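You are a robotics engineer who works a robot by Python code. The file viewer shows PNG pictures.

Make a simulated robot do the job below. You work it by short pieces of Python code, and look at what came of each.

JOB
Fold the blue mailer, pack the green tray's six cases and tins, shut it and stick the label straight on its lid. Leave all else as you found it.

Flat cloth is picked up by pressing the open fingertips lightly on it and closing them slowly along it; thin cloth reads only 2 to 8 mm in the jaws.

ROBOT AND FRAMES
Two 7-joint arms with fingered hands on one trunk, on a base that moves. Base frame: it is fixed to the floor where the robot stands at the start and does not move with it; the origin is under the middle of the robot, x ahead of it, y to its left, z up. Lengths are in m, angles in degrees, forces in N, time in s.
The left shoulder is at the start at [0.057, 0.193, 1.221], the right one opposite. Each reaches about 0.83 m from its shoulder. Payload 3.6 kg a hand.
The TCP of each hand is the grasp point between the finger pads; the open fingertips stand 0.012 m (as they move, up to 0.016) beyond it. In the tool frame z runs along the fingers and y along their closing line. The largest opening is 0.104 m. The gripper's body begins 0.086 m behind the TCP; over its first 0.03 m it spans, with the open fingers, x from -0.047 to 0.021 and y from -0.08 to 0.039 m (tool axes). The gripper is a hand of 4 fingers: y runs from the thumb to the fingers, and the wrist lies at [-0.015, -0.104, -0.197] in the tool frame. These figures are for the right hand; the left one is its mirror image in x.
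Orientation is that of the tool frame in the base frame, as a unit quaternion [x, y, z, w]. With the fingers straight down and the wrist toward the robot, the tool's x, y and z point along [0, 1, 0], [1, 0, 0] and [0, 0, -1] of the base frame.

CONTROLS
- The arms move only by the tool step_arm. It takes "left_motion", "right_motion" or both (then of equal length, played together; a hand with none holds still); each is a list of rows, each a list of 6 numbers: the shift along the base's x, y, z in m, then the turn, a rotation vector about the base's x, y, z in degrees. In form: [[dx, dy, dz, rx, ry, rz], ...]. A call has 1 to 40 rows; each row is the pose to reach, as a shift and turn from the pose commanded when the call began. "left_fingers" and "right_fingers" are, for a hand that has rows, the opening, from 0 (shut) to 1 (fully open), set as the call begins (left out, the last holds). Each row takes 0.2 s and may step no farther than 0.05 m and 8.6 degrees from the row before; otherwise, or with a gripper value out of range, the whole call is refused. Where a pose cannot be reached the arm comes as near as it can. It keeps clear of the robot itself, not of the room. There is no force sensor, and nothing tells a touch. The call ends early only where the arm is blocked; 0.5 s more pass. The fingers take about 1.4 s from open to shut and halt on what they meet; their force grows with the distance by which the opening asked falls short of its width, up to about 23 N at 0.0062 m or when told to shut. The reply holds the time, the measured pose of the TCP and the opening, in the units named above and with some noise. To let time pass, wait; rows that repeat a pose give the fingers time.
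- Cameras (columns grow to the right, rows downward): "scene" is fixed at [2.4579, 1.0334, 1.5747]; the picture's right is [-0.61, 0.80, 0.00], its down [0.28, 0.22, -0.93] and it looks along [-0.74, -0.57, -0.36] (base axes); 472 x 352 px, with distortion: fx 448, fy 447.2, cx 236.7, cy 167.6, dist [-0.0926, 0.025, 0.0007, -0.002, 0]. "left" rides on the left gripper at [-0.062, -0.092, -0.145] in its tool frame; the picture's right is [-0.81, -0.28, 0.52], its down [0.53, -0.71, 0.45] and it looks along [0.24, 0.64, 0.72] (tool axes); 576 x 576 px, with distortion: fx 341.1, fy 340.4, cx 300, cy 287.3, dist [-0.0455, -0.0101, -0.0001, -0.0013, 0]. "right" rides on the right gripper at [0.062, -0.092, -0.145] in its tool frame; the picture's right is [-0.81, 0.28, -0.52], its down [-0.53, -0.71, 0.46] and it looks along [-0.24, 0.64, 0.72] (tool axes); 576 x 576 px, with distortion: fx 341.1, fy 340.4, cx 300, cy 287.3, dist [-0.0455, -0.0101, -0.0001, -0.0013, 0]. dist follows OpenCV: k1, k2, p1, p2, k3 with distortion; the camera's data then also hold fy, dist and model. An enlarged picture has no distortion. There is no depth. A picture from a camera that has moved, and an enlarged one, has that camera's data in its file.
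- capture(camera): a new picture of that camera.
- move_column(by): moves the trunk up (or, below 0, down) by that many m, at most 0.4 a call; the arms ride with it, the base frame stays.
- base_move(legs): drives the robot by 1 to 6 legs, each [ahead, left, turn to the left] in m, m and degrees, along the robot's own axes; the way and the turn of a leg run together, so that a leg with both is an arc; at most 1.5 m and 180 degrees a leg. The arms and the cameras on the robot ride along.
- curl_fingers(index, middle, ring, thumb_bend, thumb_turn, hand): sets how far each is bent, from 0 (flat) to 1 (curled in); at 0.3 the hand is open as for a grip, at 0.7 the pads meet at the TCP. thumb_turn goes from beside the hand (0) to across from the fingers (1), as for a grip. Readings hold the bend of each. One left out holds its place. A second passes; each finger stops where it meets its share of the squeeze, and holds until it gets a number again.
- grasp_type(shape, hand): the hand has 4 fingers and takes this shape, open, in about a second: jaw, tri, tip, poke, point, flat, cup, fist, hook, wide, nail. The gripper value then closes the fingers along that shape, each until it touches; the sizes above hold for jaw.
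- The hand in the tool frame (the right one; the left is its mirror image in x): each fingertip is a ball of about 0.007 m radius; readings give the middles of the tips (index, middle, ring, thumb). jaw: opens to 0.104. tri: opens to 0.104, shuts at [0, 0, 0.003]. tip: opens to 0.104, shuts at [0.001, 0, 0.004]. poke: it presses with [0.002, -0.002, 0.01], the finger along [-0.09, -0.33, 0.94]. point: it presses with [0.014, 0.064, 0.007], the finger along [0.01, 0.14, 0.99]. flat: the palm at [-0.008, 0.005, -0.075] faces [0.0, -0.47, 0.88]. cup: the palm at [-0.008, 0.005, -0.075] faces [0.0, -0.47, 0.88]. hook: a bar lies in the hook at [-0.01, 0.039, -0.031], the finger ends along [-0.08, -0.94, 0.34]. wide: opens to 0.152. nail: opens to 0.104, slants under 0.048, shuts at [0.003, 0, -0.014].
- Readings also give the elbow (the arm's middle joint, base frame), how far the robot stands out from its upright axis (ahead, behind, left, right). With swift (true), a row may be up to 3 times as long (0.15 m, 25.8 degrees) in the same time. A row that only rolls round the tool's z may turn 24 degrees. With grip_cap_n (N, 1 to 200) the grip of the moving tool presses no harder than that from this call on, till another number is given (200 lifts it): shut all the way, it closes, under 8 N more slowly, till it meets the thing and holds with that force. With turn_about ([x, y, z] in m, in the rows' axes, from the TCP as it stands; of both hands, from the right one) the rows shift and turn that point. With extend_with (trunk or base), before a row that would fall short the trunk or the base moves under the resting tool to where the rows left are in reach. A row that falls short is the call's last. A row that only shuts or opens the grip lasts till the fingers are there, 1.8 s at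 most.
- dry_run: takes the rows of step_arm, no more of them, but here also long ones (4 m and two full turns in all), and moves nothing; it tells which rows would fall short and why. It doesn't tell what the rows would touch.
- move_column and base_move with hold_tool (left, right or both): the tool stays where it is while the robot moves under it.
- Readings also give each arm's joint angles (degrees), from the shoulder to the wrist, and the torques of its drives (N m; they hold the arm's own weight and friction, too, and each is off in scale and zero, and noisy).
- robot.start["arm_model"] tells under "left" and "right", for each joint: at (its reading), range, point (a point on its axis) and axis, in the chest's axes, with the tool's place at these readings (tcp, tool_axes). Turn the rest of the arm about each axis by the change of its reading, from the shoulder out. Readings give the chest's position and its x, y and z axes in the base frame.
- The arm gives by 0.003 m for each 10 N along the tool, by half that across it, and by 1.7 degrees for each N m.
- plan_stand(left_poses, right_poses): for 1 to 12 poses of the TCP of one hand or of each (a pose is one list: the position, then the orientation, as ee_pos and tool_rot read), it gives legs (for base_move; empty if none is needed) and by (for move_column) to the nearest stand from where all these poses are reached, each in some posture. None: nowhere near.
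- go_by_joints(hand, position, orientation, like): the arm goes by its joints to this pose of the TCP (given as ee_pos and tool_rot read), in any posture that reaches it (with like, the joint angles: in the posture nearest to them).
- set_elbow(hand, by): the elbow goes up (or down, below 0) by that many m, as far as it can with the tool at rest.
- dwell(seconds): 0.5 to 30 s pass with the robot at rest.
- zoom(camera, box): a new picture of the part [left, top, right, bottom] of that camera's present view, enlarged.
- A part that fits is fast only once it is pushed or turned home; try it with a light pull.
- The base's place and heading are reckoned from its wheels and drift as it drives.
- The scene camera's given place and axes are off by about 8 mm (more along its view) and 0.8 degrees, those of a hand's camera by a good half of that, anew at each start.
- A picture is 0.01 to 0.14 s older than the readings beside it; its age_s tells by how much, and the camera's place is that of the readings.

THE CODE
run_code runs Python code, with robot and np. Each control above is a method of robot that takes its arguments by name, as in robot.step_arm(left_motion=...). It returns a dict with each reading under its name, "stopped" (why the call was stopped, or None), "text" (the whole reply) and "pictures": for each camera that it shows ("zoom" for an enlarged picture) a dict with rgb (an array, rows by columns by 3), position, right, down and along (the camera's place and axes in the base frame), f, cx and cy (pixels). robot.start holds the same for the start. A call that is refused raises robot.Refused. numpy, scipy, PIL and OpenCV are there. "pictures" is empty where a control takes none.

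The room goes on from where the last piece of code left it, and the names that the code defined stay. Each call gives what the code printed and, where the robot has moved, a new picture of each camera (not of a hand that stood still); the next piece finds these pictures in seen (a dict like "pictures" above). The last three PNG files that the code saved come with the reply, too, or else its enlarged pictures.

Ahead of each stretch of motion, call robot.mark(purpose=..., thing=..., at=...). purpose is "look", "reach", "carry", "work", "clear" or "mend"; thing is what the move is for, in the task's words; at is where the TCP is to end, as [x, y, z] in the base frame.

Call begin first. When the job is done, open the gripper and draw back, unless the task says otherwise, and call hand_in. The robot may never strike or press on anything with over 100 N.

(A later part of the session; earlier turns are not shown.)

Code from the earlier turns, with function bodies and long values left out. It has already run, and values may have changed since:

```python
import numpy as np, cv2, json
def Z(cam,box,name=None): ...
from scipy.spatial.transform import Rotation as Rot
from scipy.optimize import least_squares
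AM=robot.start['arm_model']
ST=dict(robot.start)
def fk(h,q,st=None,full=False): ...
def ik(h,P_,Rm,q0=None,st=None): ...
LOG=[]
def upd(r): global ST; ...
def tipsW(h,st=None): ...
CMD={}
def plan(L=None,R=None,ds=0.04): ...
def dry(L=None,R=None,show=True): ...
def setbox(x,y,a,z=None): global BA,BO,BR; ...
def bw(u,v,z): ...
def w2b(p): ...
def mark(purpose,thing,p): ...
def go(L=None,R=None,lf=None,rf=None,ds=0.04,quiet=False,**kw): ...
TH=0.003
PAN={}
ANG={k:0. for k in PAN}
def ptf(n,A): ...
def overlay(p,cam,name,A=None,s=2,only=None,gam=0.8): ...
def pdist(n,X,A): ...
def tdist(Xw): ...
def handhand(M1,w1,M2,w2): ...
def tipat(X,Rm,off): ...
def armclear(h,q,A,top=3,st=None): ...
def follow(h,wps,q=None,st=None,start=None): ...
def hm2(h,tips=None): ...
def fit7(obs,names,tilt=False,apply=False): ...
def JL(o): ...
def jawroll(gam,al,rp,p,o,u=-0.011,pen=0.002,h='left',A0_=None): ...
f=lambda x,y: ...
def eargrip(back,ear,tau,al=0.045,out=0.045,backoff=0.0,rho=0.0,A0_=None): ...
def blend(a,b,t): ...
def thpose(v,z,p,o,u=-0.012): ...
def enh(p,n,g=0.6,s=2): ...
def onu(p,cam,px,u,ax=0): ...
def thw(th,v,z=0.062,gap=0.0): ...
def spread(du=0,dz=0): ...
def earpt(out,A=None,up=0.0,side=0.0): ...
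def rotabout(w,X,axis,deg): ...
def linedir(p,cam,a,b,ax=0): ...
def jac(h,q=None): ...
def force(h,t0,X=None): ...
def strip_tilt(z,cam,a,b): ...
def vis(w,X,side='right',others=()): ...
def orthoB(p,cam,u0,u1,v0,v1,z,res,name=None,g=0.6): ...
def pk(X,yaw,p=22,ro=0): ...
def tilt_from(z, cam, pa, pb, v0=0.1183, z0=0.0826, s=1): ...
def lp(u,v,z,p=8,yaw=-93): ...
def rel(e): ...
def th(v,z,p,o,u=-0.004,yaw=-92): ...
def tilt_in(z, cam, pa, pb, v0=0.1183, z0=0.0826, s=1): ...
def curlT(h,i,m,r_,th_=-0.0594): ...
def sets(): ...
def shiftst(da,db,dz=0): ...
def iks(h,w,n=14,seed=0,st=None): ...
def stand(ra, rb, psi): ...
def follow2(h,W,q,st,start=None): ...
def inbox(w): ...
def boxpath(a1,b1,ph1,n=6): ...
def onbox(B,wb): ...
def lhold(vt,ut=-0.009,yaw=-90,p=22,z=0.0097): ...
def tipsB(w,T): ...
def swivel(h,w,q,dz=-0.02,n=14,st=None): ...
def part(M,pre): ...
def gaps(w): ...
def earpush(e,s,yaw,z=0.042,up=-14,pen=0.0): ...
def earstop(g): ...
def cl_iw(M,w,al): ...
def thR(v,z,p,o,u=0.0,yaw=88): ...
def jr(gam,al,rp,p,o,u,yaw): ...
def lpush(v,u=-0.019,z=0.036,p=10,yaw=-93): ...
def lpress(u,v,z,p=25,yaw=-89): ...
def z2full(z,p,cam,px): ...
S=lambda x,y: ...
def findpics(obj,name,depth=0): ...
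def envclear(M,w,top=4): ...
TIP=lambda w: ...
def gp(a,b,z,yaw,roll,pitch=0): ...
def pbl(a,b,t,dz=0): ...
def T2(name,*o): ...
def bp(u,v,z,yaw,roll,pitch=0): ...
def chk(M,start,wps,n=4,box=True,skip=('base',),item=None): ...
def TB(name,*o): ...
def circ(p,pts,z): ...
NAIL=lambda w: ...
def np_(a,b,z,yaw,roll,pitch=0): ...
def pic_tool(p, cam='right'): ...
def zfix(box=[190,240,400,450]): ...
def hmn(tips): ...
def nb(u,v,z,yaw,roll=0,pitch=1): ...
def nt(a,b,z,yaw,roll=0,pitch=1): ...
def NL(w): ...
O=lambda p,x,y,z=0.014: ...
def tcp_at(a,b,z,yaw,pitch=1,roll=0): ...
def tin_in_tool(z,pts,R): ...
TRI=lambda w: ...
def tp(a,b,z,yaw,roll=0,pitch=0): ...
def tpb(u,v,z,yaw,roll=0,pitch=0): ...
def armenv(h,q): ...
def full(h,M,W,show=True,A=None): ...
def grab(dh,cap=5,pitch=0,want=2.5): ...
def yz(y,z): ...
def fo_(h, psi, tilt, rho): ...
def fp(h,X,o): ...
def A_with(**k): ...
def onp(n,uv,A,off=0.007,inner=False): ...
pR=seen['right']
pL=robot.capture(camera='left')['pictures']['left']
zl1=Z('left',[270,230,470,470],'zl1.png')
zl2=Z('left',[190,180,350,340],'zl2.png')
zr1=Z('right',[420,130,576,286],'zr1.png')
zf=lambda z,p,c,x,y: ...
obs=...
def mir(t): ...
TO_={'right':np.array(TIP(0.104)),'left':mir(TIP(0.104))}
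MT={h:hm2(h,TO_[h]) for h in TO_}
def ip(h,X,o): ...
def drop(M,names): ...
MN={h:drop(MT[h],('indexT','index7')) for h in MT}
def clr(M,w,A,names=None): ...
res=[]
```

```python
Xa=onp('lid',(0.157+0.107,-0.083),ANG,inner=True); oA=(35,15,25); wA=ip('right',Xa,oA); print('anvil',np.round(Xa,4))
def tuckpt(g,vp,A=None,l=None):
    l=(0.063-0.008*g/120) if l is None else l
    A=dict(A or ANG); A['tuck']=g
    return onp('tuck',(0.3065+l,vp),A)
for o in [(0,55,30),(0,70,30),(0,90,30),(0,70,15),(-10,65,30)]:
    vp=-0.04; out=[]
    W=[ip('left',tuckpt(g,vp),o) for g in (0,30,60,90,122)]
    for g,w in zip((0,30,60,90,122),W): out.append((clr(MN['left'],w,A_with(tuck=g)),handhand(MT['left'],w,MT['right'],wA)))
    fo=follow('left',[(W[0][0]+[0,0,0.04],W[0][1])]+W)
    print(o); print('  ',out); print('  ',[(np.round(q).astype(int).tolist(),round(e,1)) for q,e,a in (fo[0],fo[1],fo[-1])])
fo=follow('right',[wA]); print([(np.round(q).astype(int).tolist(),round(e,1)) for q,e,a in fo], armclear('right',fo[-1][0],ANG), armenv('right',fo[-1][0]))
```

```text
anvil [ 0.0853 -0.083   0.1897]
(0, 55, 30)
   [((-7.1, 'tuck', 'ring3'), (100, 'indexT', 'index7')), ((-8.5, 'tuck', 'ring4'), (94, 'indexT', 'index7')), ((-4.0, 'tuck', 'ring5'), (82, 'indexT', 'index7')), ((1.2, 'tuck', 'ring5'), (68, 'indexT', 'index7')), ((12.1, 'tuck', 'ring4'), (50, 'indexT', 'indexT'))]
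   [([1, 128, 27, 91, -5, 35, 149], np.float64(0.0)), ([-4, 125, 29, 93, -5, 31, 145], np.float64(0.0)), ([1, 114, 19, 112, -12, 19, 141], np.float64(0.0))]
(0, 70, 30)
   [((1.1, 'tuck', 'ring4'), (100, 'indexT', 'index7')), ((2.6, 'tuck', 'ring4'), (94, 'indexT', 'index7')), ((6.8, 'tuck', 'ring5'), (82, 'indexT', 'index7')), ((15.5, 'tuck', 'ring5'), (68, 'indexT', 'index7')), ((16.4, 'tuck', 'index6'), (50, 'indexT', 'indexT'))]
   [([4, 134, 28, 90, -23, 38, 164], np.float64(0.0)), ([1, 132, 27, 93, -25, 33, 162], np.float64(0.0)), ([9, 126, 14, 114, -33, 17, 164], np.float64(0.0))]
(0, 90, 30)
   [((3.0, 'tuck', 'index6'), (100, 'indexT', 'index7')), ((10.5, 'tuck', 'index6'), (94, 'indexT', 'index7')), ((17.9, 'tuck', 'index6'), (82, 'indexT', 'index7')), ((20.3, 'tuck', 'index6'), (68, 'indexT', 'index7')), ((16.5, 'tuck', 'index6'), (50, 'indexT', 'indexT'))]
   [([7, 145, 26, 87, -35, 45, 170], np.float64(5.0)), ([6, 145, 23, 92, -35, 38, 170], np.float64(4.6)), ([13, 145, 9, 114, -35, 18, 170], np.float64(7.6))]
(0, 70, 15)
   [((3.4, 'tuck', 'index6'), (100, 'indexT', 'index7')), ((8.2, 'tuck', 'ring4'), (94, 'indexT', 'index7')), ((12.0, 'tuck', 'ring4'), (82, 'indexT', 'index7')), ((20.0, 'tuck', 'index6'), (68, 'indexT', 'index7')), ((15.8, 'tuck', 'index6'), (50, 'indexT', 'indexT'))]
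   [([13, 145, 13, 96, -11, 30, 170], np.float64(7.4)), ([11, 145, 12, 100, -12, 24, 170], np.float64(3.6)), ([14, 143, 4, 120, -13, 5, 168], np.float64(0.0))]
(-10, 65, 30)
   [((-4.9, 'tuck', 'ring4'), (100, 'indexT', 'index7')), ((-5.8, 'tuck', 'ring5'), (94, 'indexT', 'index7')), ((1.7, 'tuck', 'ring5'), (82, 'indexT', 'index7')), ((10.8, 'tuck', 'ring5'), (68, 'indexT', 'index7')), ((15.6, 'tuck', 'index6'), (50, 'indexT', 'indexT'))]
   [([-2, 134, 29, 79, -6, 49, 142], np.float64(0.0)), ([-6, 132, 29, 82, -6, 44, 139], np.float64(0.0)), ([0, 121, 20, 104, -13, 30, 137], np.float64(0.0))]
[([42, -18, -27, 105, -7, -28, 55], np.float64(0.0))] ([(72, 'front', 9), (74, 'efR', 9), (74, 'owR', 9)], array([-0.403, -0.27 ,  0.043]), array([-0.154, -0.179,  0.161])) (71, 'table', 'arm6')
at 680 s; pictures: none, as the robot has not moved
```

```python
def show_iks(h,w,n=14):
    for q in iks(h,w,n)[:4]: print('    ',np.round(q).astype(int).tolist(),'elbow',np.round(w2b(fk(h,q,None,full=True)[2][3]),2))
for o in [(0,90,60),(0,80,60),(0,75,50),(0,90,90),(0,70,70)]:
    vp=-0.04; out=[]
    W=[ip('left',tuckpt(g,vp),o) for g in (0,30,60,90,122)]
    for g,w in zip((0,30,60,90,122),W): out.append(clr(MN['left'],w,A_with(tuck=g)))
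    fo=follow('left',[(W[0][0]+[0,0,0.04],W[0][1])]+W)
    print(o); print('  ',out); print('  ',[(np.round(q).astype(int).tolist(),round(e,1)) for q,e,a in (fo[0],fo[1],fo[-1])])
print('pusher (0,90,15)'); show_iks('left',ip('left',tuckpt(0,-0.04),(0,90,15)))
Xf=onp('dfL',(0.157+0.06,0.1075+0.055),ANG)
for o in [(0,55,30),(0,60,45),(0,60,70)]:
    print('flap',o); w=ip('left',Xf,o); show_iks('left',w); print(follow('left',[w]))
```

```text
(0, 90, 60)
   [(1.5, 'tuck', 'index6'), (8.7, 'tuck', 'index6'), (16.6, 'tuck', 'index6'), (20.1, 'tuck', 'index6'), (17.5, 'tuck', 'index6')]
   [([-7, 145, 35, 64, -19, 66, 128], np.float64(0.0)), ([-9, 143, 34, 69, -20, 60, 127], np.float64(0.0)), ([-1, 133, 25, 97, -27, 42, 131], np.float64(0.0))]
(0, 80, 60)
   [(1.8, 'tuck', 'index6'), (4.2, 'tuck', 'middle6'), (11.2, 'tuck', 'middle6'), (20.6, 'tuck', 'index6'), (17.9, 'tuck', 'index6')]
   [([-8, 141, 32, 65, -8, 63, 122], np.float64(0.0)), ([-10, 139, 32, 70, -8, 58, 119], np.float64(0.0)), ([-3, 128, 24, 95, -15, 41, 119], np.float64(0.0))]
(0, 75, 50)
   [(-1.0, 'tuck', 'ring5'), (2.2, 'tuck', 'middle5'), (7.7, 'tuck', 'middle6'), (16.9, 'tuck', 'middle6'), (17.5, 'tuck', 'index6')]
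   [([-3, 137, 31, 75, -10, 53, 132], np.float64(0.0)), ([-6, 135, 30, 79, -10, 48, 130], np.float64(0.0)), ([0, 125, 21, 102, -18, 32, 129], np.float64(0.0))]
(0, 90, 90)
   [(-3.6, 'tuck', 'thumb6'), (1.3, 'tuck', 'thumbT'), (1.4, 'tuck', 'thumbT'), (1.1, 'tuck', 'thumbT'), (0.4, 'tuck', 'thumbT')]
   [([-35, 145, 90, 40, -52, 97, 109], np.float64(25.0)), ([-39, 145, 90, 40, -52, 95, 107], np.float64(16.6)), ([-45, 130, 89, 69, -52, 83, 114], np.float64(0.0))]
(0, 70, 70)
   [(-8.5, 'tuck', 'middle6'), (-2.6, 'tuck', 'middle7'), (6.0, 'tuck', 'middle7'), (9.7, 'tuck', 'thumb5'), (8.7, 'tuck', 'ring5')]
   [([-18, 141, 35, 54, 5, 73, 105], np.float64(0.0)), ([-20, 139, 35, 58, 5, 69, 102], np.float64(0.0)), ([-14, 126, 29, 85, 0, 52, 97], np.float64(0.0))]
pusher (0,90,15)
     [131, 50, -69, 98, 76, -86, 36] elbow [-0.21  0.21  0.37]
     [-10, 132, 57, 98, -82, 59, -143] elbow [-0.26  0.21  0.48]
     [127, 49, -63, 98, -106, 89, -145] elbow [-0.21  0.21  0.35]
     [113, 41, -40, 98, 62, -102, 30] elbow [-0.18  0.18  0.3 ]
flap (0, 55, 30)
     [-26, 117, 19, 62, 19, 58, 105] elbow [-0.28  0.27  0.38]
     [70, 59, -11, 62, 110, -77, -34] elbow [-0.31  0.26  0.21]
     [101, 73, -73, 62, -32, 61, 132] elbow [-0.31  0.29  0.29]
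     [83, 70, -45, 62, -46, 65, 138] elbow [-0.32  0.29  0.26]
[(array([-27.4155, 116.1211,  22.3478,  62.2369,  16.129 ,  57.8649, 106.9711]), np.float64(0.0003501927436132784), np.float64(4.2286311284716524e-05))]
flap (0, 60, 45)
     [101, 64, -65, 45, -38, 77, 116] elbow [-0.27  0.26  0.28]
     [85, 55, -21, 45, 111, -87, -56] elbow [-0.27  0.25  0.23]
     [-40, 123, 27, 45, 20, 73, 94] elbow [-0.25  0.25  0.35]
     [-36, 132, 0, 45, -134, -79, -95] elbow [-0.22  0.22  0.37]
[(array([-39.9316, 122.4987,  28.757 ,  44.9732,  18.767 ,  73.2802,  94.5187]), np.float64(0.001030952725242236), np.float64(0.00014911970023160175))]
flap (0, 60, 70)
[(array([-63.5232, 132.9083,  64.9017,  11.1321,   0.9867,  99.5803,  81.4923]), np.float64(28.2878705819722), np.float64(3.8401901085727355))]
at 680 s; pictures: none, as the robot has not moved
```

```python
def jpath(h,q1,M,other=None,A=None,n=13,show=True):
    q0=np.array(ST[h+'_joint angles'],float); worst=1e9
    for t in np.linspace(0,1,n):
        q=q0+(np.array(q1)-q0)*t; w=fk(h,q,None)[:2]
        c=clr(M,w,A or ANG); e=envclear(M,w,1)[0]; hh=handhand(M,w,*other) if other else (999,)
        td=tdist(M[1]@w[1].T+w[0]).min()*1000
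        worst=min(worst,c[0],e[0],hh[0],td)
        if show: print(round(t,2),np.round(w2b(w[0]),3),np.round(BR.T@w[1][:,2],2),c,e[0],hh,int(td))
    return worst
oP=(0,88,20); wP0=ip('left',tuckpt(0,-0.04)+[0.004,0,0.045],oP)
qs=iks('left',wP0,20); print([np.round(q).astype(int).tolist() for q in qs])
qn=[q for q in qs if q[5]<0 and q[0]>60][0]
print(jpath('left',qn,hm2('left'),(hm2('right'),CMD['right'])))
# option B
XaL=onp('lid',(0.157+0.107,0.083),ANG,inner=True); wAL=ip('left',XaL,oA); print(follow('left',[wAL])); show_iks('left',wAL)
for o in [(0,88,20),(0,88,45),(10,80,40)]:
    W=[ip('right',tuckpt(0,0.04)+[0.004,0,0.03],o)]+[ip('right',tuckpt(g,0.04),o) for g in (0,60,122)]
    print(o,[(np.round(q).astype(int).tolist(),round(e,1)) for q,e,a in follow('right',W)])
```

```text
[[134, 48, -66, 91, 82, -88, 27], [-1, 137, 47, 91, 116, -54, 21], [130, 47, -58, 91, -102, 92, -154], [-13, 131, 67, 91, -77, 65, -154]]
0.0 [-0.093  0.239  0.198] [ 0.18 -0.52 -0.84] (150.7, 'owL', 'indexT') 519 (184, 'middle6', 'index3') 186
0.08 [-0.03   0.229  0.237] [ 0.46 -0.58 -0.67] (115.4, 'dfL', 'ringT') 520 (175, 'index7', 'index3') 222
0.17 [0.024 0.232 0.281] [ 0.67 -0.57 -0.48] (106.3, 'dfL', 'thumbT') 515 (197, 'indexT', 'middle3') 257
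0.25 [0.07  0.243 0.32 ] [ 0.81 -0.49 -0.31] (118.1, 'dfL', 'thumb6') 522 (233, 'thumb6', 'middle3') 268
0.33 [0.11  0.254 0.347] [ 0.89 -0.39 -0.22] (137.2, 'dfL', 'thumb5') 534 (234, 'cam', 'index3') 286
0.42 [0.146 0.257 0.361] [ 0.93 -0.31 -0.22] (148.0, 'dfL', 'thumb3') 533 (212, 'cam', 'index2') 300
0.5 [0.178 0.242 0.363] [ 0.92 -0.27 -0.28] (136.8, 'tuck', 'cam') 511 (198, 'cam', 'index2') 319
0.58 [0.201 0.208 0.358] [ 0.87 -0.29 -0.41] (108.8, 'tuck', 'cam') 476 (187, 'cam', 'palm') 340
0.67 [0.21  0.157 0.352] [ 0.77 -0.33 -0.55] (79.3, 'tuck', 'thumb3') 428 (179, 'cam', 'ringw') 337
0.75 [0.201 0.098 0.345] [ 0.61 -0.36 -0.71] (53.5, 'tuck', 'thumb3') 373 (151, 'cam', 'wrist') 333
0.83 [0.17  0.042 0.34 ] [ 0.41 -0.34 -0.85] (35.5, 'tuck', 'thumb5') 322 (123, 'cam', 'wrist') 330
0.92 [0.122 0.001 0.338] [ 0.2  -0.23 -0.95] (17.3, 'tuck', 'thumbT') 286 (96, 'thumb6', 'ringw') 331
1.0 [ 0.061 -0.019  0.341] [ 0.   -0.03 -1.  ] (28.9, 'tuck', 'middle7') 282 (57, 'thumbT', 'ringw') 336
17.3
[(array([ 23.3843,  57.8792,   1.2923, 113.7282,  -7.8875,  -2.0323, 125.8055]), np.float64(0.00033494915136476043), np.float64(5.5703549467526686e-05))]
     [33, 23, 22, 114, 75, -38, 19] elbow [-0.42  0.14  0.05]
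     [27, 73, -13, 114, 102, 16, 26] elbow [-0.41  0.3   0.23]
     [61, 83, -56, 114, 103, 29, 33] elbow [-0.38  0.31  0.28]
     [24, 54, 4, 114, -120, 4, -125] elbow [-0.43  0.26  0.15]
(0, 88, 20) [([149, -21, -90, 37, 90, -71, 38], np.float64(1.9)), ([147, -19, -92, 44, 88, -69, 43], np.float64(0.0)), ([149, -11, -94, 68, 84, -69, 61], np.float64(0.0)), ([145, -10, -98, 76, 79, -65, 69], np.float64(0.0))]
(0, 88, 45) [([140, -19, -66, 30, 81, -74, 2], np.float64(0.0)), ([135, -15, -68, 41, 79, -72, 8], np.float64(0.0)), ([131, -6, -71, 68, 74, -74, 26], np.float64(0.0)), ([125, -3, -75, 76, 69, -70, 31], np.float64(0.0))]
(10, 80, 40) [([135, -12, -68, 53, 69, -71, 34], np.float64(0.0)), ([131, -9, -70, 59, 67, -70, 37], np.float64(0.0)), ([128, -4, -72, 79, 63, -74, 51], np.float64(0.0)), ([123, -2, -76, 85, 57, -71, 56], np.float64(0.0))]
at 680 s; pictures: none, as the robot has not moved
```

```python
oP=(5,85,42); vp=0.04
WP=[ip('right',tuckpt(g,vp),oP) for g in (0,30,60,90,122)]
print([clr(MN['right'],w,A_with(tuck=g)) for g,w in zip((0,30,60,90,122),WP)])
for o in [(35,15,25),(30,15,40),(25,15,50),(30,20,45),(30,25,40),(28,10,45)]:
    wA=ip('left',XaL,o); c=[clr(MN['left'],wA,A_with(tuck=g)) for g in (0,125)]
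    fo=follow('left',[wA]); q=fo[-1][0]
    print(o,c,[handhand(MT['left'],wA,MT['right'],w)[0] for w in WP],np.round(q).astype(int).tolist(),armenv('left',q),armclear('left',q,ANG,1)[0])
    dry(L=[wA])
```

```text
[(2.7, 'tuck', 'index6'), (10.1, 'tuck', 'index6'), (16.1, 'tuck', 'middle5'), (20.5, 'tuck', 'index6'), (17.0, 'tuck', 'index6')]
(35, 15, 25) [(8.1, 'lid', 'index6'), (3.5, 'tuck', 'index5')] [100, 94, 82, 68, 50] [23, 58, 1, 114, -8, -2, 126] (101, 'table', 'arm9') [(72, 'front', 9)]
every row is in reach
(30, 15, 40) [(7.3, 'lid', 'index6'), (4.2, 'tuck', 'index5')] [100, 93, 82, 67, 50] [30, 56, -2, 99, -4, 21, 110] (68, 'table', 'arm9') [(70, 'owL', 9)]
every row is in reach
(25, 15, 50) [(6.3, 'lid', 'index6'), (5.3, 'tuck', 'index5')] [99, 93, 82, 67, 50] [39, 54, -7, 86, -9, 40, 106] (50, 'table', 'arm9') [(86, 'owL', 9)]
every row is in reach
(30, 20, 45) [(7.3, 'lid', 'index6'), (1.7, 'tuck', 'index5')] [99, 92, 81, 66, 50] [31, 59, -3, 98, -8, 23, 109] (79, 'table', 'arm9') [(83, 'owL', 9)]
every row is in reach
(30, 25, 40) [(6.6, 'lid', 'index6'), (-0.2, 'tuck', 'index5')] [98, 91, 79, 66, 50] [27, 66, -2, 104, -11, 15, 119] (108, 'table', 'arm9') [(96, 'owL', 9)]
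every row is in reach
(28, 10, 45) [(7.2, 'lid', 'index6'), (6.8, 'tuck', 'index5')] [100, 94, 83, 68, 50] [35, 51, -5, 91, -3, 33, 104] (39, 'table', 'arm9') [(64, 'owL', 9)]
every row is in reach
at 680 s; pictures: scene
```

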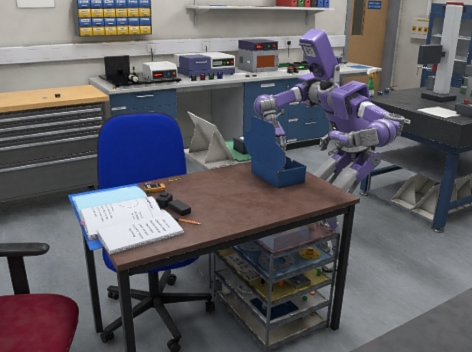

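```python
def both(L=None,R=None,A=None,M=None,ds=0.03,show=True,As=None):
    M=M or MN; P_=plan(L,R,ds); n=len(next(iter(P_.values()))); q={h:np.array(ST[h+'_joint angles'],float) for h in('left','right')}; worst={}
    for k in range(n):
        w={h:(P_[h][k] if h in P_ else CMD[h]) for h in q}; A_=A or ANG; row=[]
        for h in P_:
            q[h],e,an=ik(h,w[h][0],w[h][1],q[h]); c=clr(M[h],w[h],A_); ct=clr(drop(MT[h],[x for x in MT[h][0] if x!='indexT']),w[h],A_) if M is MN else None
            ev=min(envclear(M[h],w[h],1)[0],armenv(h,q[h])); ac=armclear(h,q[h],A_,1)[0][0]; td=int((tdist(M[h][1]@w[h][1].T+w[h][0])-M[h][2]).min()*1000)
            row.append((h[0],c,ct and ct[0],ev[0],ac[0],td,round(float(e),1)))
        hh=handhand(M['left'],w['left'],M['right'],w['right'])
        if show: print(k,row,hh)
    print({h:np.round(q[h]).astype(int).tolist() for h in P_})
oA=(28,15,45)
Xp=tuckpt(0,vp); print(np.round(Xp,4),np.round(XaL,4))
RA=fo_('right',*oP)
WR=[ip('right',[0.03,0.035,0.25],blend(CMD['right'][1],RA,0.7)),ip('right',[0.072,vp,0.325],RA),ip('right',[0.098,vp,0.334],RA),ip('right',[Xp[0]+0.008,vp,0.325],RA),ip('right',Xp+[0.005,0,0],RA)]
LA=fo_('left',*oA)
WL=[ip('left',[-0.02,0.17,0.2],blend(CMD['left'][1],LA,0.5)),ip('left',XaL+[-0.035,0.025,0.004],LA),ip('left',XaL+[-0.003,0,0],LA)]
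both(WL,WR); dry(L=WL,R=WR)
```

```text
[0.1118 0.04   0.2932] [0.0853 0.083  0.1897]
0 [('l', (158.6, 'dfL', 'ring3'), 145.1, 222, 300, 143, 0.0), ('r', (54.1, 'tuck', 'palm'), 75.4, 151, 87, 149, 0.0)] (158, 'index6', 'index4')
1 [('l', (144.3, 'owL', 'thumbT'), 139.0, 198, 293, 132, 0.0), ('r', (53.6, 'lid', 'ring2'), 71.3, 163, 105, 171, 0.0)] (148, 'index6', 'index5')
2 [('l', (127.0, 'owL', 'thumbT'), 130.9, 174, 286, 122, 0.0), ('r', (53.0, 'tuck', 'ring2'), 67.4, 176, 125, 193, 0.0)] (143, 'index6', 'index6')
3 [('l', (109.7, 'owL', 'thumbT'), 118.6, 150, 270, 112, 0.0), ('r', (53.0, 'tuck', 'ring2'), 63.8, 190, 145, 215, 0.0)] (143, 'index6', 'index6')
4 [('l', (92.5, 'owL', 'thumbT'), 106.4, 127, 252, 103, 0.0), ('r', (53.5, 'tuck', 'ring2'), 60.5, 205, 165, 237, 0.0)] (149, 'index6', 'index6')
5 [('l', (68.0, 'owL', 'thumbT'), 91.5, 112, 226, 102, 0.0), ('r', (46.8, 'tuck', 'ring2'), 48.6, 223, 177, 262, 0.0)] (149, 'index6', 'index6')
6 [('l', (44.9, 'owL', 'thumbT'), 76.9, 98, 199, 102, 0.0), ('r', (36.6, 'tuck', 'index6'), 36.9, 242, 192, 287, 0.0)] (155, 'index6', 'index6')
7 [('l', (25.3, 'stL', 'thumbT'), 62.6, 85, 171, 90, 0.0), ('r', (40.2, 'tuck', 'index6'), 28.6, 261, 207, 311, 0.0)] (166, 'index6', 'index6')
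8 [('l', (17.9, 'stL', 'thumbT'), 48.7, 73, 141, 78, 0.0), ('r', (39.9, 'tuck', 'index6'), 19.9, 272, 200, 320, 0.0)] (173, 'index6', 'index6')
9 [('l', (24.6, 'stL', 'thumb6'), 35.2, 63, 112, 68, 0.0), ('r', (34.2, 'tuck', 'index6'), 15.4, 275, 183, 311, 0.0)] (167, 'index6', 'index6')
10 [('l', (26.1, 'dfL', 'index6'), 19.1, 61, 93, 66, 0.0), ('r', (19.3, 'tuck', 'index6'), 5.4, 262, 169, 296, 0.0)] (144, 'index6', 'index6')
11 [('l', (10.0, 'lid', 'index6'), 3.0, 59, 76, 64, 0.0), ('r', (6.7, 'tuck', 'index6'), 5.0, 250, 156, 280, 0.0)] (121, 'index6', 'index6')
{'left': [32, 55, -3, 94, -7, 30, 108], 'right': [133, -14, -67, 48, 72, -72, 21]}
every row is in reach
at 680 s; pictures: scene
```

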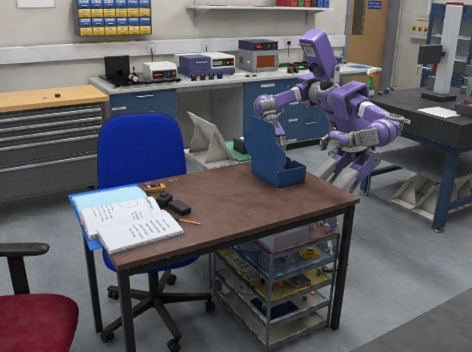

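```python
mark('reach','tuck flap of the blue mailer',WR[-1][0])
upd(robot.grasp_type(shape='tip',hand='right')); upd(robot.grasp_type(shape='tip',hand='left'))
for h in('left','right'): print(h,ST[h+'_fingertips'],ST[h+'_bend'],ST[h+'_opening'])
d_=max(np.abs(np.array(ST[h+'_fingertips'])[[0,3]]-TO_[h][[0,3]]).max() for h in TO_); print(d_)
if d_<0.004:
    r=go(L=WL,R=WR,ds=0.03)
```

```text
left [[0.0006, 0.0565, 0.0021], [0.0086, -0.0053, -0.0426], [0.0241, -0.0071, -0.0533], [0.0009, -0.0595, 0.0022]] [0.31, 0.91, 0.94, 0.3, 0.97] 0.1018
right [[-0.0002, 0.0585, 0.0015], [-0.0086, -0.0039, -0.0465], [-0.0251, -0.0071, -0.0558], [0.0002, -0.0591, 0.0015]] [0.3, 0.93, 0.95, 0.3, 0.97] 0.1036
0.0025
left t 684.9 box [0.0401 0.0794 0.1506] err mm [0.9 2.5 0.8] deg [0.2 0.  0.2] open 0.1013 bend [0.31, 0.93, 0.95, 0.3, 0.97]
   q [32.4, 55.5, -3.2, 94.3, -6.2, 29.6, 107.8] tau [6.79, 12.06, 5.98, 3.2, 0.44, 0.49, 0.05]
   tips [[0.0003, 0.0561, 0.0031], [0.0089, -0.0038, -0.0472], [0.0254, -0.0068, -0.055], [-0.0005, -0.0601, 0.0021]]
right t 684.9 box [0.0708 0.0029 0.2914] err mm [ 0.5 -0.6 -2.3] deg [-0.2  0.2  0.2] open 0.1036 bend [0.3, 0.93, 0.95, 0.3, 0.97]
   q [141.3, -11.8, -85.4, 47.1, 91.0, -63.1, 21.9] tau [18.51, 2.73, 5.18, -1.16, -0.24, 0.75, 0.02]
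   tips [[-0.0002, 0.0585, 0.0015], [-0.0086, -0.0039, -0.0465], [-0.0251, -0.0071, -0.0558], [0.0002, -0.0591, 0.0015]]
at 685 s; pictures: scene, right, left
```

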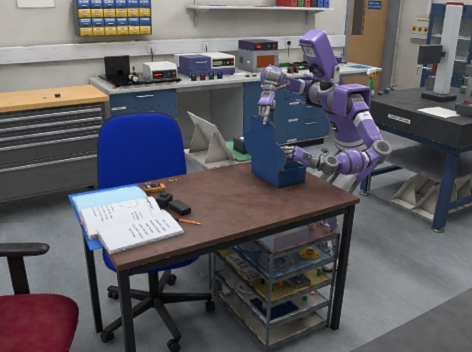

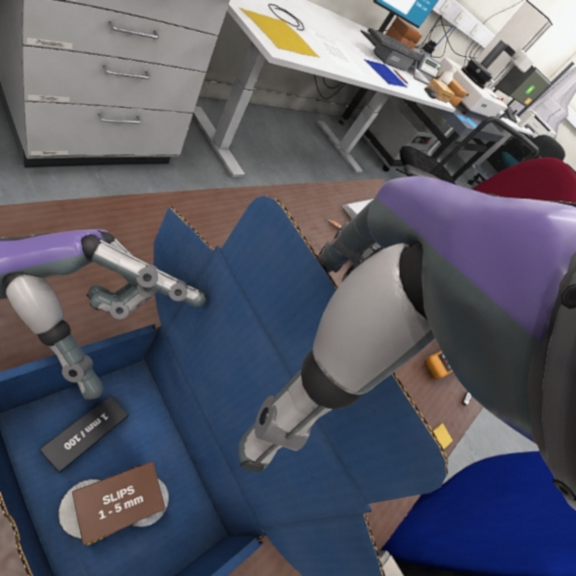

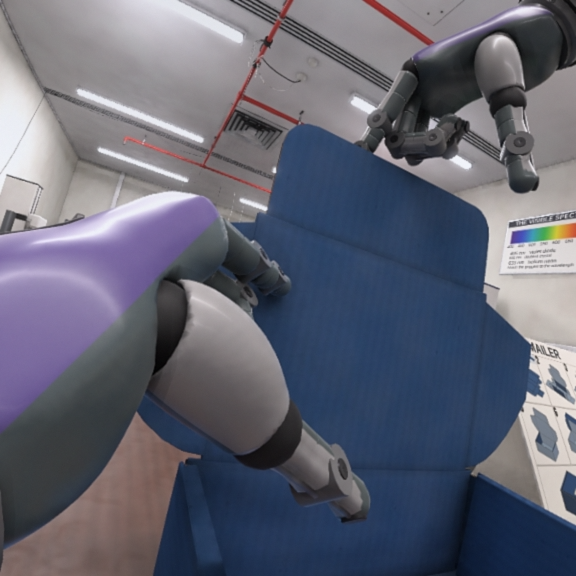

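```python
pR=seen['right']; pL=seen['left']
overlay(pR,'right','ovR.png',only=['lid','tuck','dfL','dfR','back','stL','stR','front']); overlay(pL,'left','ovL.png',only=['lid','tuck','dfL','dfR','back','stL','stR'])
for h in('left','right'): print(h,np.round(w2b(tipsW(h)),4))
```

```text
left [[ 0.0815  0.0865  0.1879]
 [ 0.0206  0.1233  0.1543]
 [ 0.0237  0.1376  0.143 ]
 [-0.0019  0.0671  0.1093]]
right [[ 0.1175  0.0381  0.2931]
 [ 0.0727 -0.0101  0.337 ]
 [ 0.0801 -0.0259  0.345 ]
 [ 0.0236 -0.0324  0.2867]]
at 685 s; pictures: ovR.png, ovL.png
```

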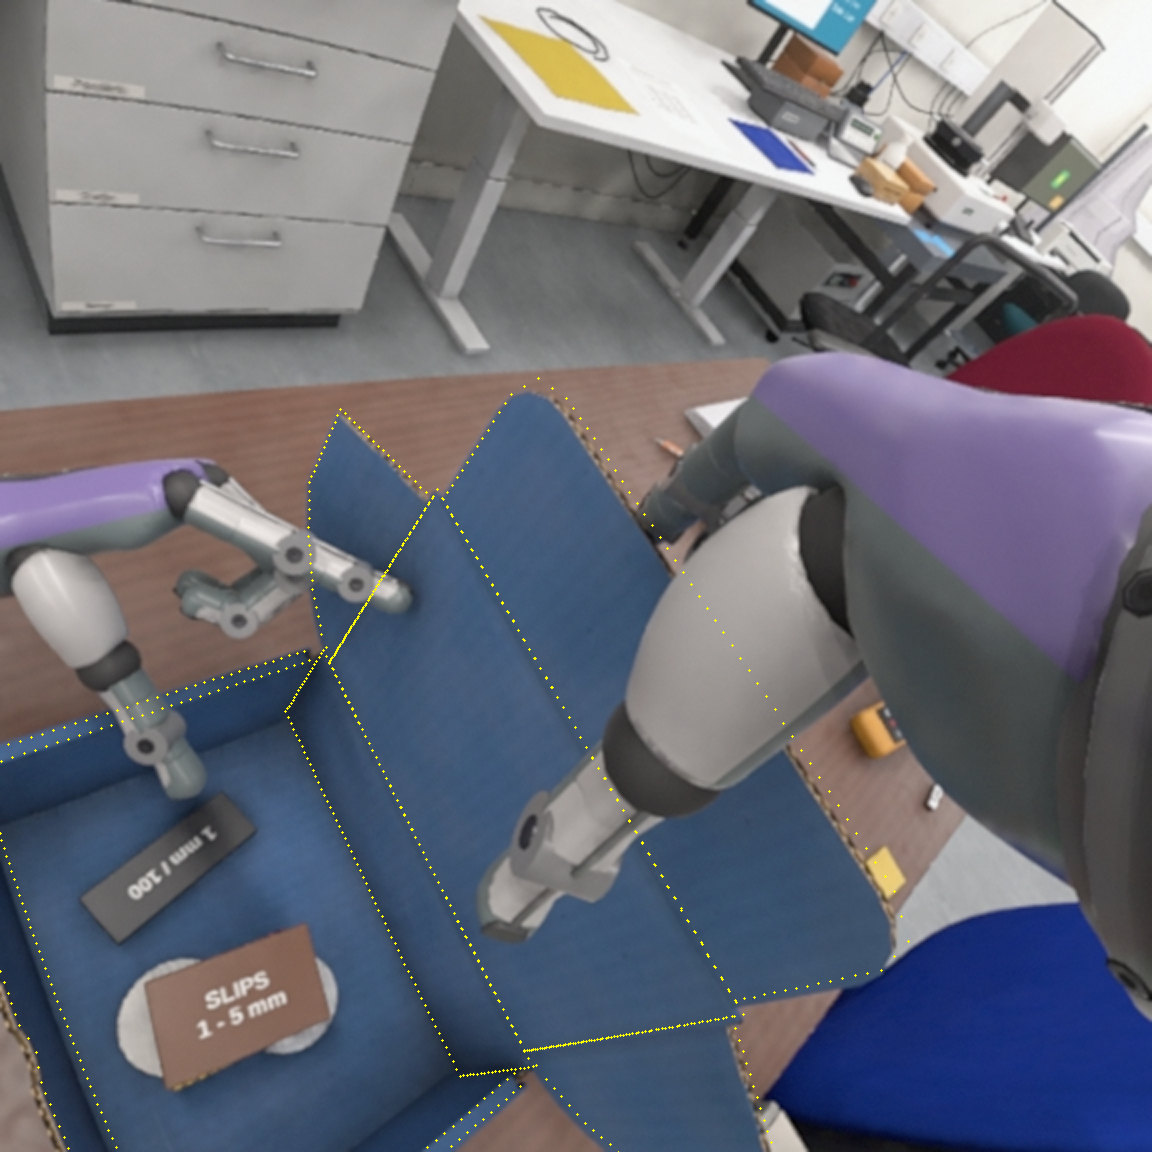

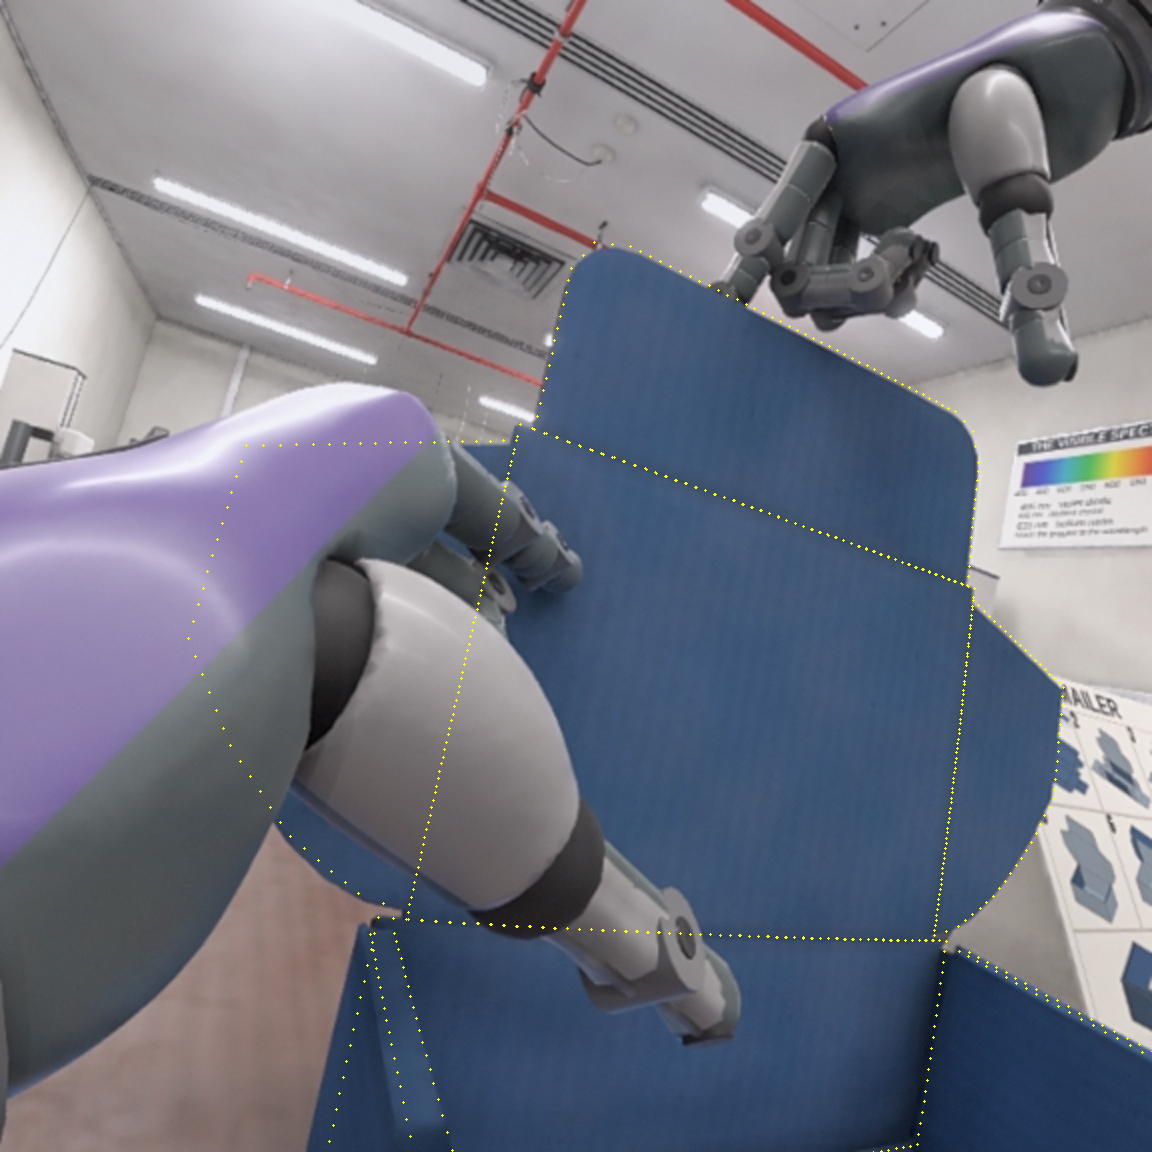

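```python
TO_['right'][0]=[0,0.0585,0.002]; TO_['left'][0]=[0,0.0565,0.003]
def tuckpt(g,vp,A=None,l=None):
    l=(0.060-0.007*g/120) if l is None else l
    A=dict(A or ANG); A['tuck']=g
    return onp('tuck',(0.3065+l,vp),A)
tau0={h:np.array(ST[h+'_joint torques']) for h in('left','right')}
WR=[ip('right',tuckpt(g,vp),RA) for g in (0,10,21,32,43,54,65)]
wa=ip('left',XaL+[0.0005,0,0.001],LA); WL=[wa]*len(WR)
t=dry(L=WL,R=WR)
if t.startswith('every'):
    mark('work','tuck flap of the blue mailer',WR[-1][0]); r=go(L=WL,R=WR)
    for h in('left','right'): print(h,np.round(w2b(tipsW(h))[0],4),force(h,tau0[h],tipsW(h)[0]))
    pR=robot.capture(camera='right')['pictures']['right']; pL=robot.capture(camera='left')['pictures']['left']
    S_=['lid','tuck','dfL','dfR','back','stL','stR','front']
    overlay(pR,'right','ovR.png',A=A_with(tuck=65),only=S_); overlay(pL,'left','ovL.png',A=A_with(tuck=65),only=S_)
```

```text
every row is in reach
left t 686.8 box [0.043  0.0766 0.152 ] err mm [-1.3  0.7 -0.9] deg [ 0.1 -0.1  0.2] open 0.1033 bend [0.31, 0.93, 0.95, 0.3, 0.97]
   q [33.6, 55.4, -4.1, 94.0, -6.4, 29.2, 107.9] tau [7.58, 12.57, 7.27, 3.49, 0.67, -0.03, 0.03]
   tips [[0.0004, 0.0569, 0.0033], [0.0089, -0.0038, -0.0472], [0.0254, -0.0068, -0.055], [-0.0005, -0.0601, 0.0021]]
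right t 686.8 box [0.0095 0.0038 0.2678] err mm [ 3.  -1.   2.3] deg [ 0.2 -0.3 -0.2] open 0.1037 bend [0.29, 0.93, 0.95, 0.3, 0.97]
   q [141.5, -2.8, -88.1, 73.8, 83.0, -61.5, 42.4] tau [14.69, 0.57, 5.45, -0.67, 0.44, -0.19, -0.13]
   tips [[0.0009, 0.0588, 0.0021], [-0.0086, -0.0039, -0.0465], [-0.0251, -0.0071, -0.0558], [0.0002, -0.0591, 0.0015]]
left [0.0851 0.0837 0.1898] [0.4 1.2 1.8]
right [0.0561 0.0397 0.2695] [ 0.1  3.3 -5.1]
at 687 s; pictures: scene, right, left, ovR.png, ovL.png
```

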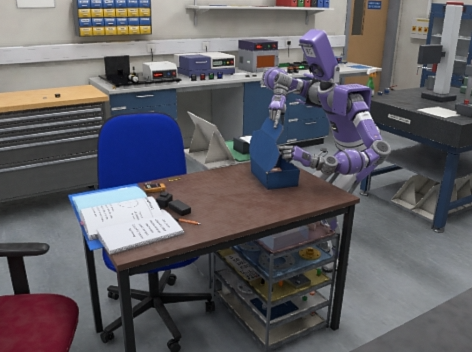

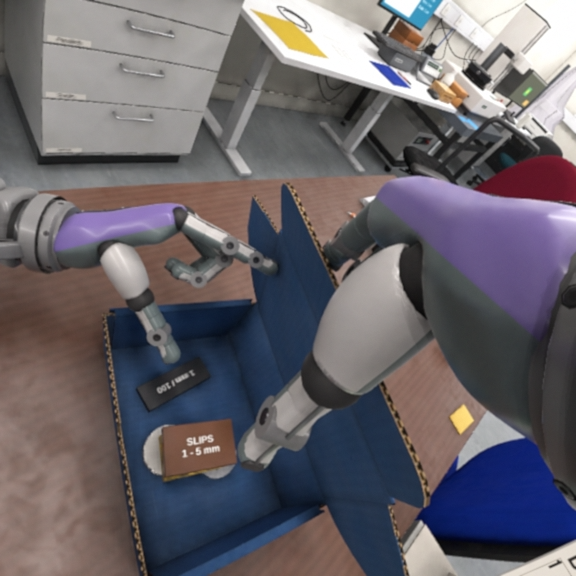

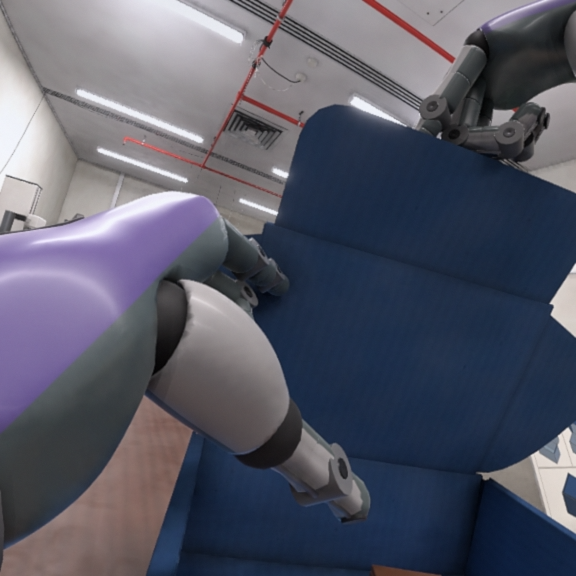

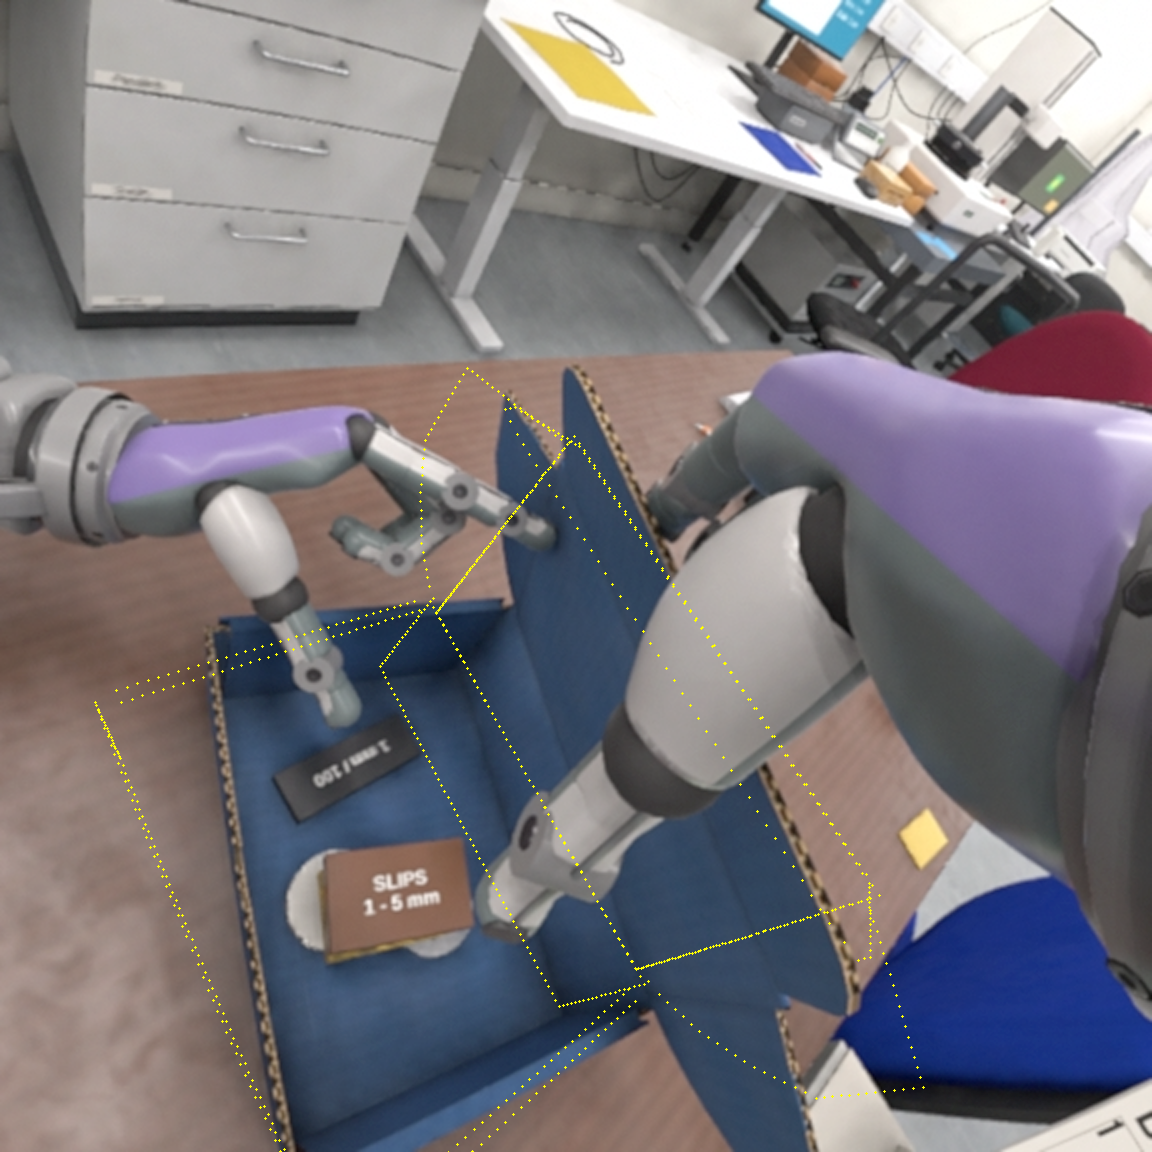

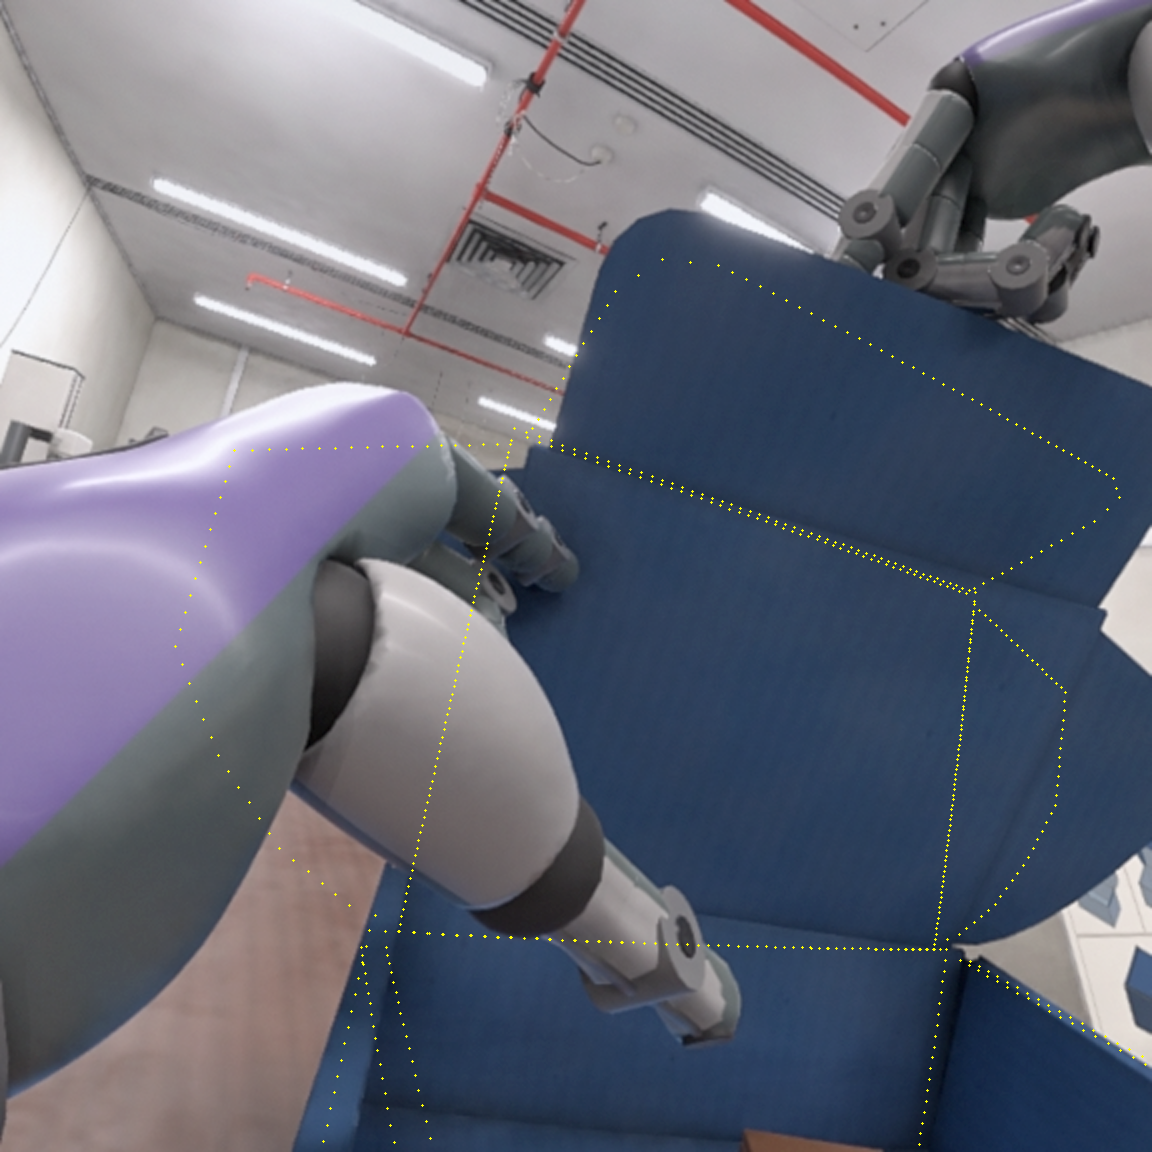

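```python
obs=[(pR,'right','front',(-0.1577,0.1153),f(212,630)),
(pR,'right','dfL',(0.275,0.1794),f(508,395)),
(pR,'right','lid',(0.3065,-0.1075,0.003),f(780,1010)),
(pR,'right','tuck',(0.376,-0.097),f(850,1008)),
(pR,'right','tuck',(0.376,0.097),f(573,368)),
(pR,'right','lid',(0.157,-0.1075,0.003),f(652,1010)),
(pR,'right','base',(0.074,0.110,0.003),f(468,668)),
(pR,'right','stL',(0.0735,0.2005),f(502,600)),
(pR,'right','stL',(-0.0735,0.2005),f(220,620)),
(pL,'left','lid',(0.3065,0.1075,0.003),f(528,447)),
(pL,'left','lid',(0.3065,-0.1075,0.003),f(1106,610)),
(pL,'left','lid',(0.157,-0.1075,0.003),f(962,946)),
(pL,'left','base',(0.074,0.110,0.003),f(362,1105)),
(pL,'left','tuck',(0.376,0.097,0.003),f(635,222)),
]
x=fit7(obs,['back','lid','tuck'],tilt=True)
x=fit7(obs,['back','lid','tuck'])
```

```text
{'back': 82.1, 'lid': 24.3, 'tuck': 12.1} pose [ 26.2   3.5 -14.1  -1.6  -0.4  -1.3] res [-2, -1, 2, -1, 1, -1, 0, -7, -2, -3, -2, -7, -3, 1, -1, 1, 5, 1, 5, 3, 5, 2, -1, 2, 5, -1, 2, 0]
{'back': 83.8, 'lid': 23.5, 'tuck': 13.4} pose [ 25.7   4.2 -13.5] res [-1, -2, 2, -2, 3, 0, 0, -3, -2, -2, -2, -8, -4, 1, 0, 0, 7, -1, 6, 3, 4, 3, -3, 3, 3, 0, 5, 0]
at 687 s; pictures: none, as the robot has not moved
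```

```python
x=fit7(obs,['back','lid','tuck'],apply=True)
rr=[robot.capture(camera='scene') for _ in range(6)]
print(rr[0].keys())
if 'right_joint torques' in rr[0]:
    for h in('left','right'):
        T_=np.array([r[h+'_joint torques'] for r in rr]); print(h,np.round(T_.mean(0),3),np.round(T_.std(0),3))
print(len(LOG),[ (l.get('time')) for l in LOG[-3:]], rr[-1].get('time'))
```

```text
{'back': 83.8, 'lid': 23.5, 'tuck': 13.4} pose [ 25.7   4.2 -13.5] res [-1, -2, 2, -2, 3, 0, 0, -3, -2, -2, -2, -8, -4, 1, 0, 0, 7, -1, 6, 3, 4, 3, -3, 3, 3, 0, 5, 0]
table [0.2151 0.2545 0.    ] -13.4
dict_keys(['stopped', 'text', 'taken', 'pictures'])
286 [681.4, 684.9, 686.8] None
at 687 s; pictures: none, as the robot has not moved
```

```python
def axes_(h,q,st):
    m=AM[h]; R=np.eye(3);t=np.zeros(3);pts=[];ax=[]
    for i in range(7):
        a=np.array(m['axis'][i]);a=a/np.linalg.norm(a);p=np.array(m['point'][i]); pts.append(R@p+t); ax.append(R@a)
        Ri=Rot.from_rotvec(a*np.radians(q[i]-m['at'][i])).as_matrix(); t=R@(p-Ri@p)+t; R=R@Ri
    C=np.array(st['chest axes']).T; c=np.array(st['chest position'])
    return np.array(ax)@C.T,np.array(pts)@C.T+c,C@R@np.array(m['tool_axes']).T
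GM={}
for h in('left','right'):
    E=[l for l in LOG if h+'_joint torques' in l and 'chest axes' in l]
    rowsX={4:[],5:[],6:[]}; T_=[]; tt=[]; prev=None; sg=np.zeros(7)
    for l in E:
        q=np.array(l[h+'_joint angles']); ax,pt,Rm=axes_(h,q,l)
        if prev is not None:
            dq=q-prev; sg=np.where(np.abs(dq)>0.5,np.sign(dq),sg)
        prev=q; T_.append(l[h+'_joint torques']); tt.append(l['time'])
        for j in rowsX: rowsX[j].append(np.r_[Rm.T@np.cross([0,0,1.],ax[j]),1,sg[j]])
    T_=np.array(T_); tt=np.array(tt); GM[h]={}
    for j in rowsX:
        X=np.array(rowsX[j]); s=least_squares(lambda b:X@b-T_[:,j],np.zeros(5),loss='cauchy',f_scale=0.05); res=T_[:,j]-X@s.x
        GM[h][j]=(s.x,res,tt); print(h,'j',j+1,np.round(s.x,3),'mad',round(float(np.median(np.abs(res))),3),'p80',round(float(np.percentile(np.abs(res),80)),3),'last',np.round(res[-3:],2),'sg',X[-1,4])
    ax,pt,Rm=axes_(h,np.array(ST[h+'_joint angles']),ST); Xt=tipsW(h)[0]
    n_=BR@ptf('tuck' if h=='right' else 'lid',ANG)[0][:,2]*(1 if h=='right' else -1); print('  torque per N of normal push',np.round([np.cross(Xt-pt[j],n_)@ax[j] for j in range(7)],3))
```

```text
left j 5 [-0.045  0.672  0.741 -0.042  0.025] mad 0.079 p80 0.693 last [-0.07  0.06  0.3 ] sg 1.0
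left j 6 [-0.132  0.657  0.818 -0.035  0.013] mad 0.09 p80 0.533 last [-0.02  0.11 -0.41] sg -1.0
left j 7 [-0.146 -1.33  -1.769 -0.101  0.002] mad 0.038 p80 0.111 last [0.03 0.05 0.03] sg 1.0
  torque per N of normal push [ 0.286  0.016  0.129  0.018  0.033 -0.083  0.006]
right j 5 [ 0.095  0.683  0.813 -0.113 -0.01 ] mad 0.106 p80 0.566 last [-0.   -0.02  0.86] sg -1.0
right j 6 [ 0.059  0.698  0.878 -0.002 -0.019] mad 0.12 p80 0.472 last [-0.01  0.04 -0.8 ] sg 1.0
right j 7 [  0.029  -7.819 -10.387  -0.003  -0.003] mad 0.032 p80 0.071 last [-0.    0.01 -0.14] sg 1.0
  torque per N of normal push [-0.304 -0.5   -0.066  0.407  0.215 -0.039 -0.019]
at 687 s; pictures: none, as the robot has not moved
```

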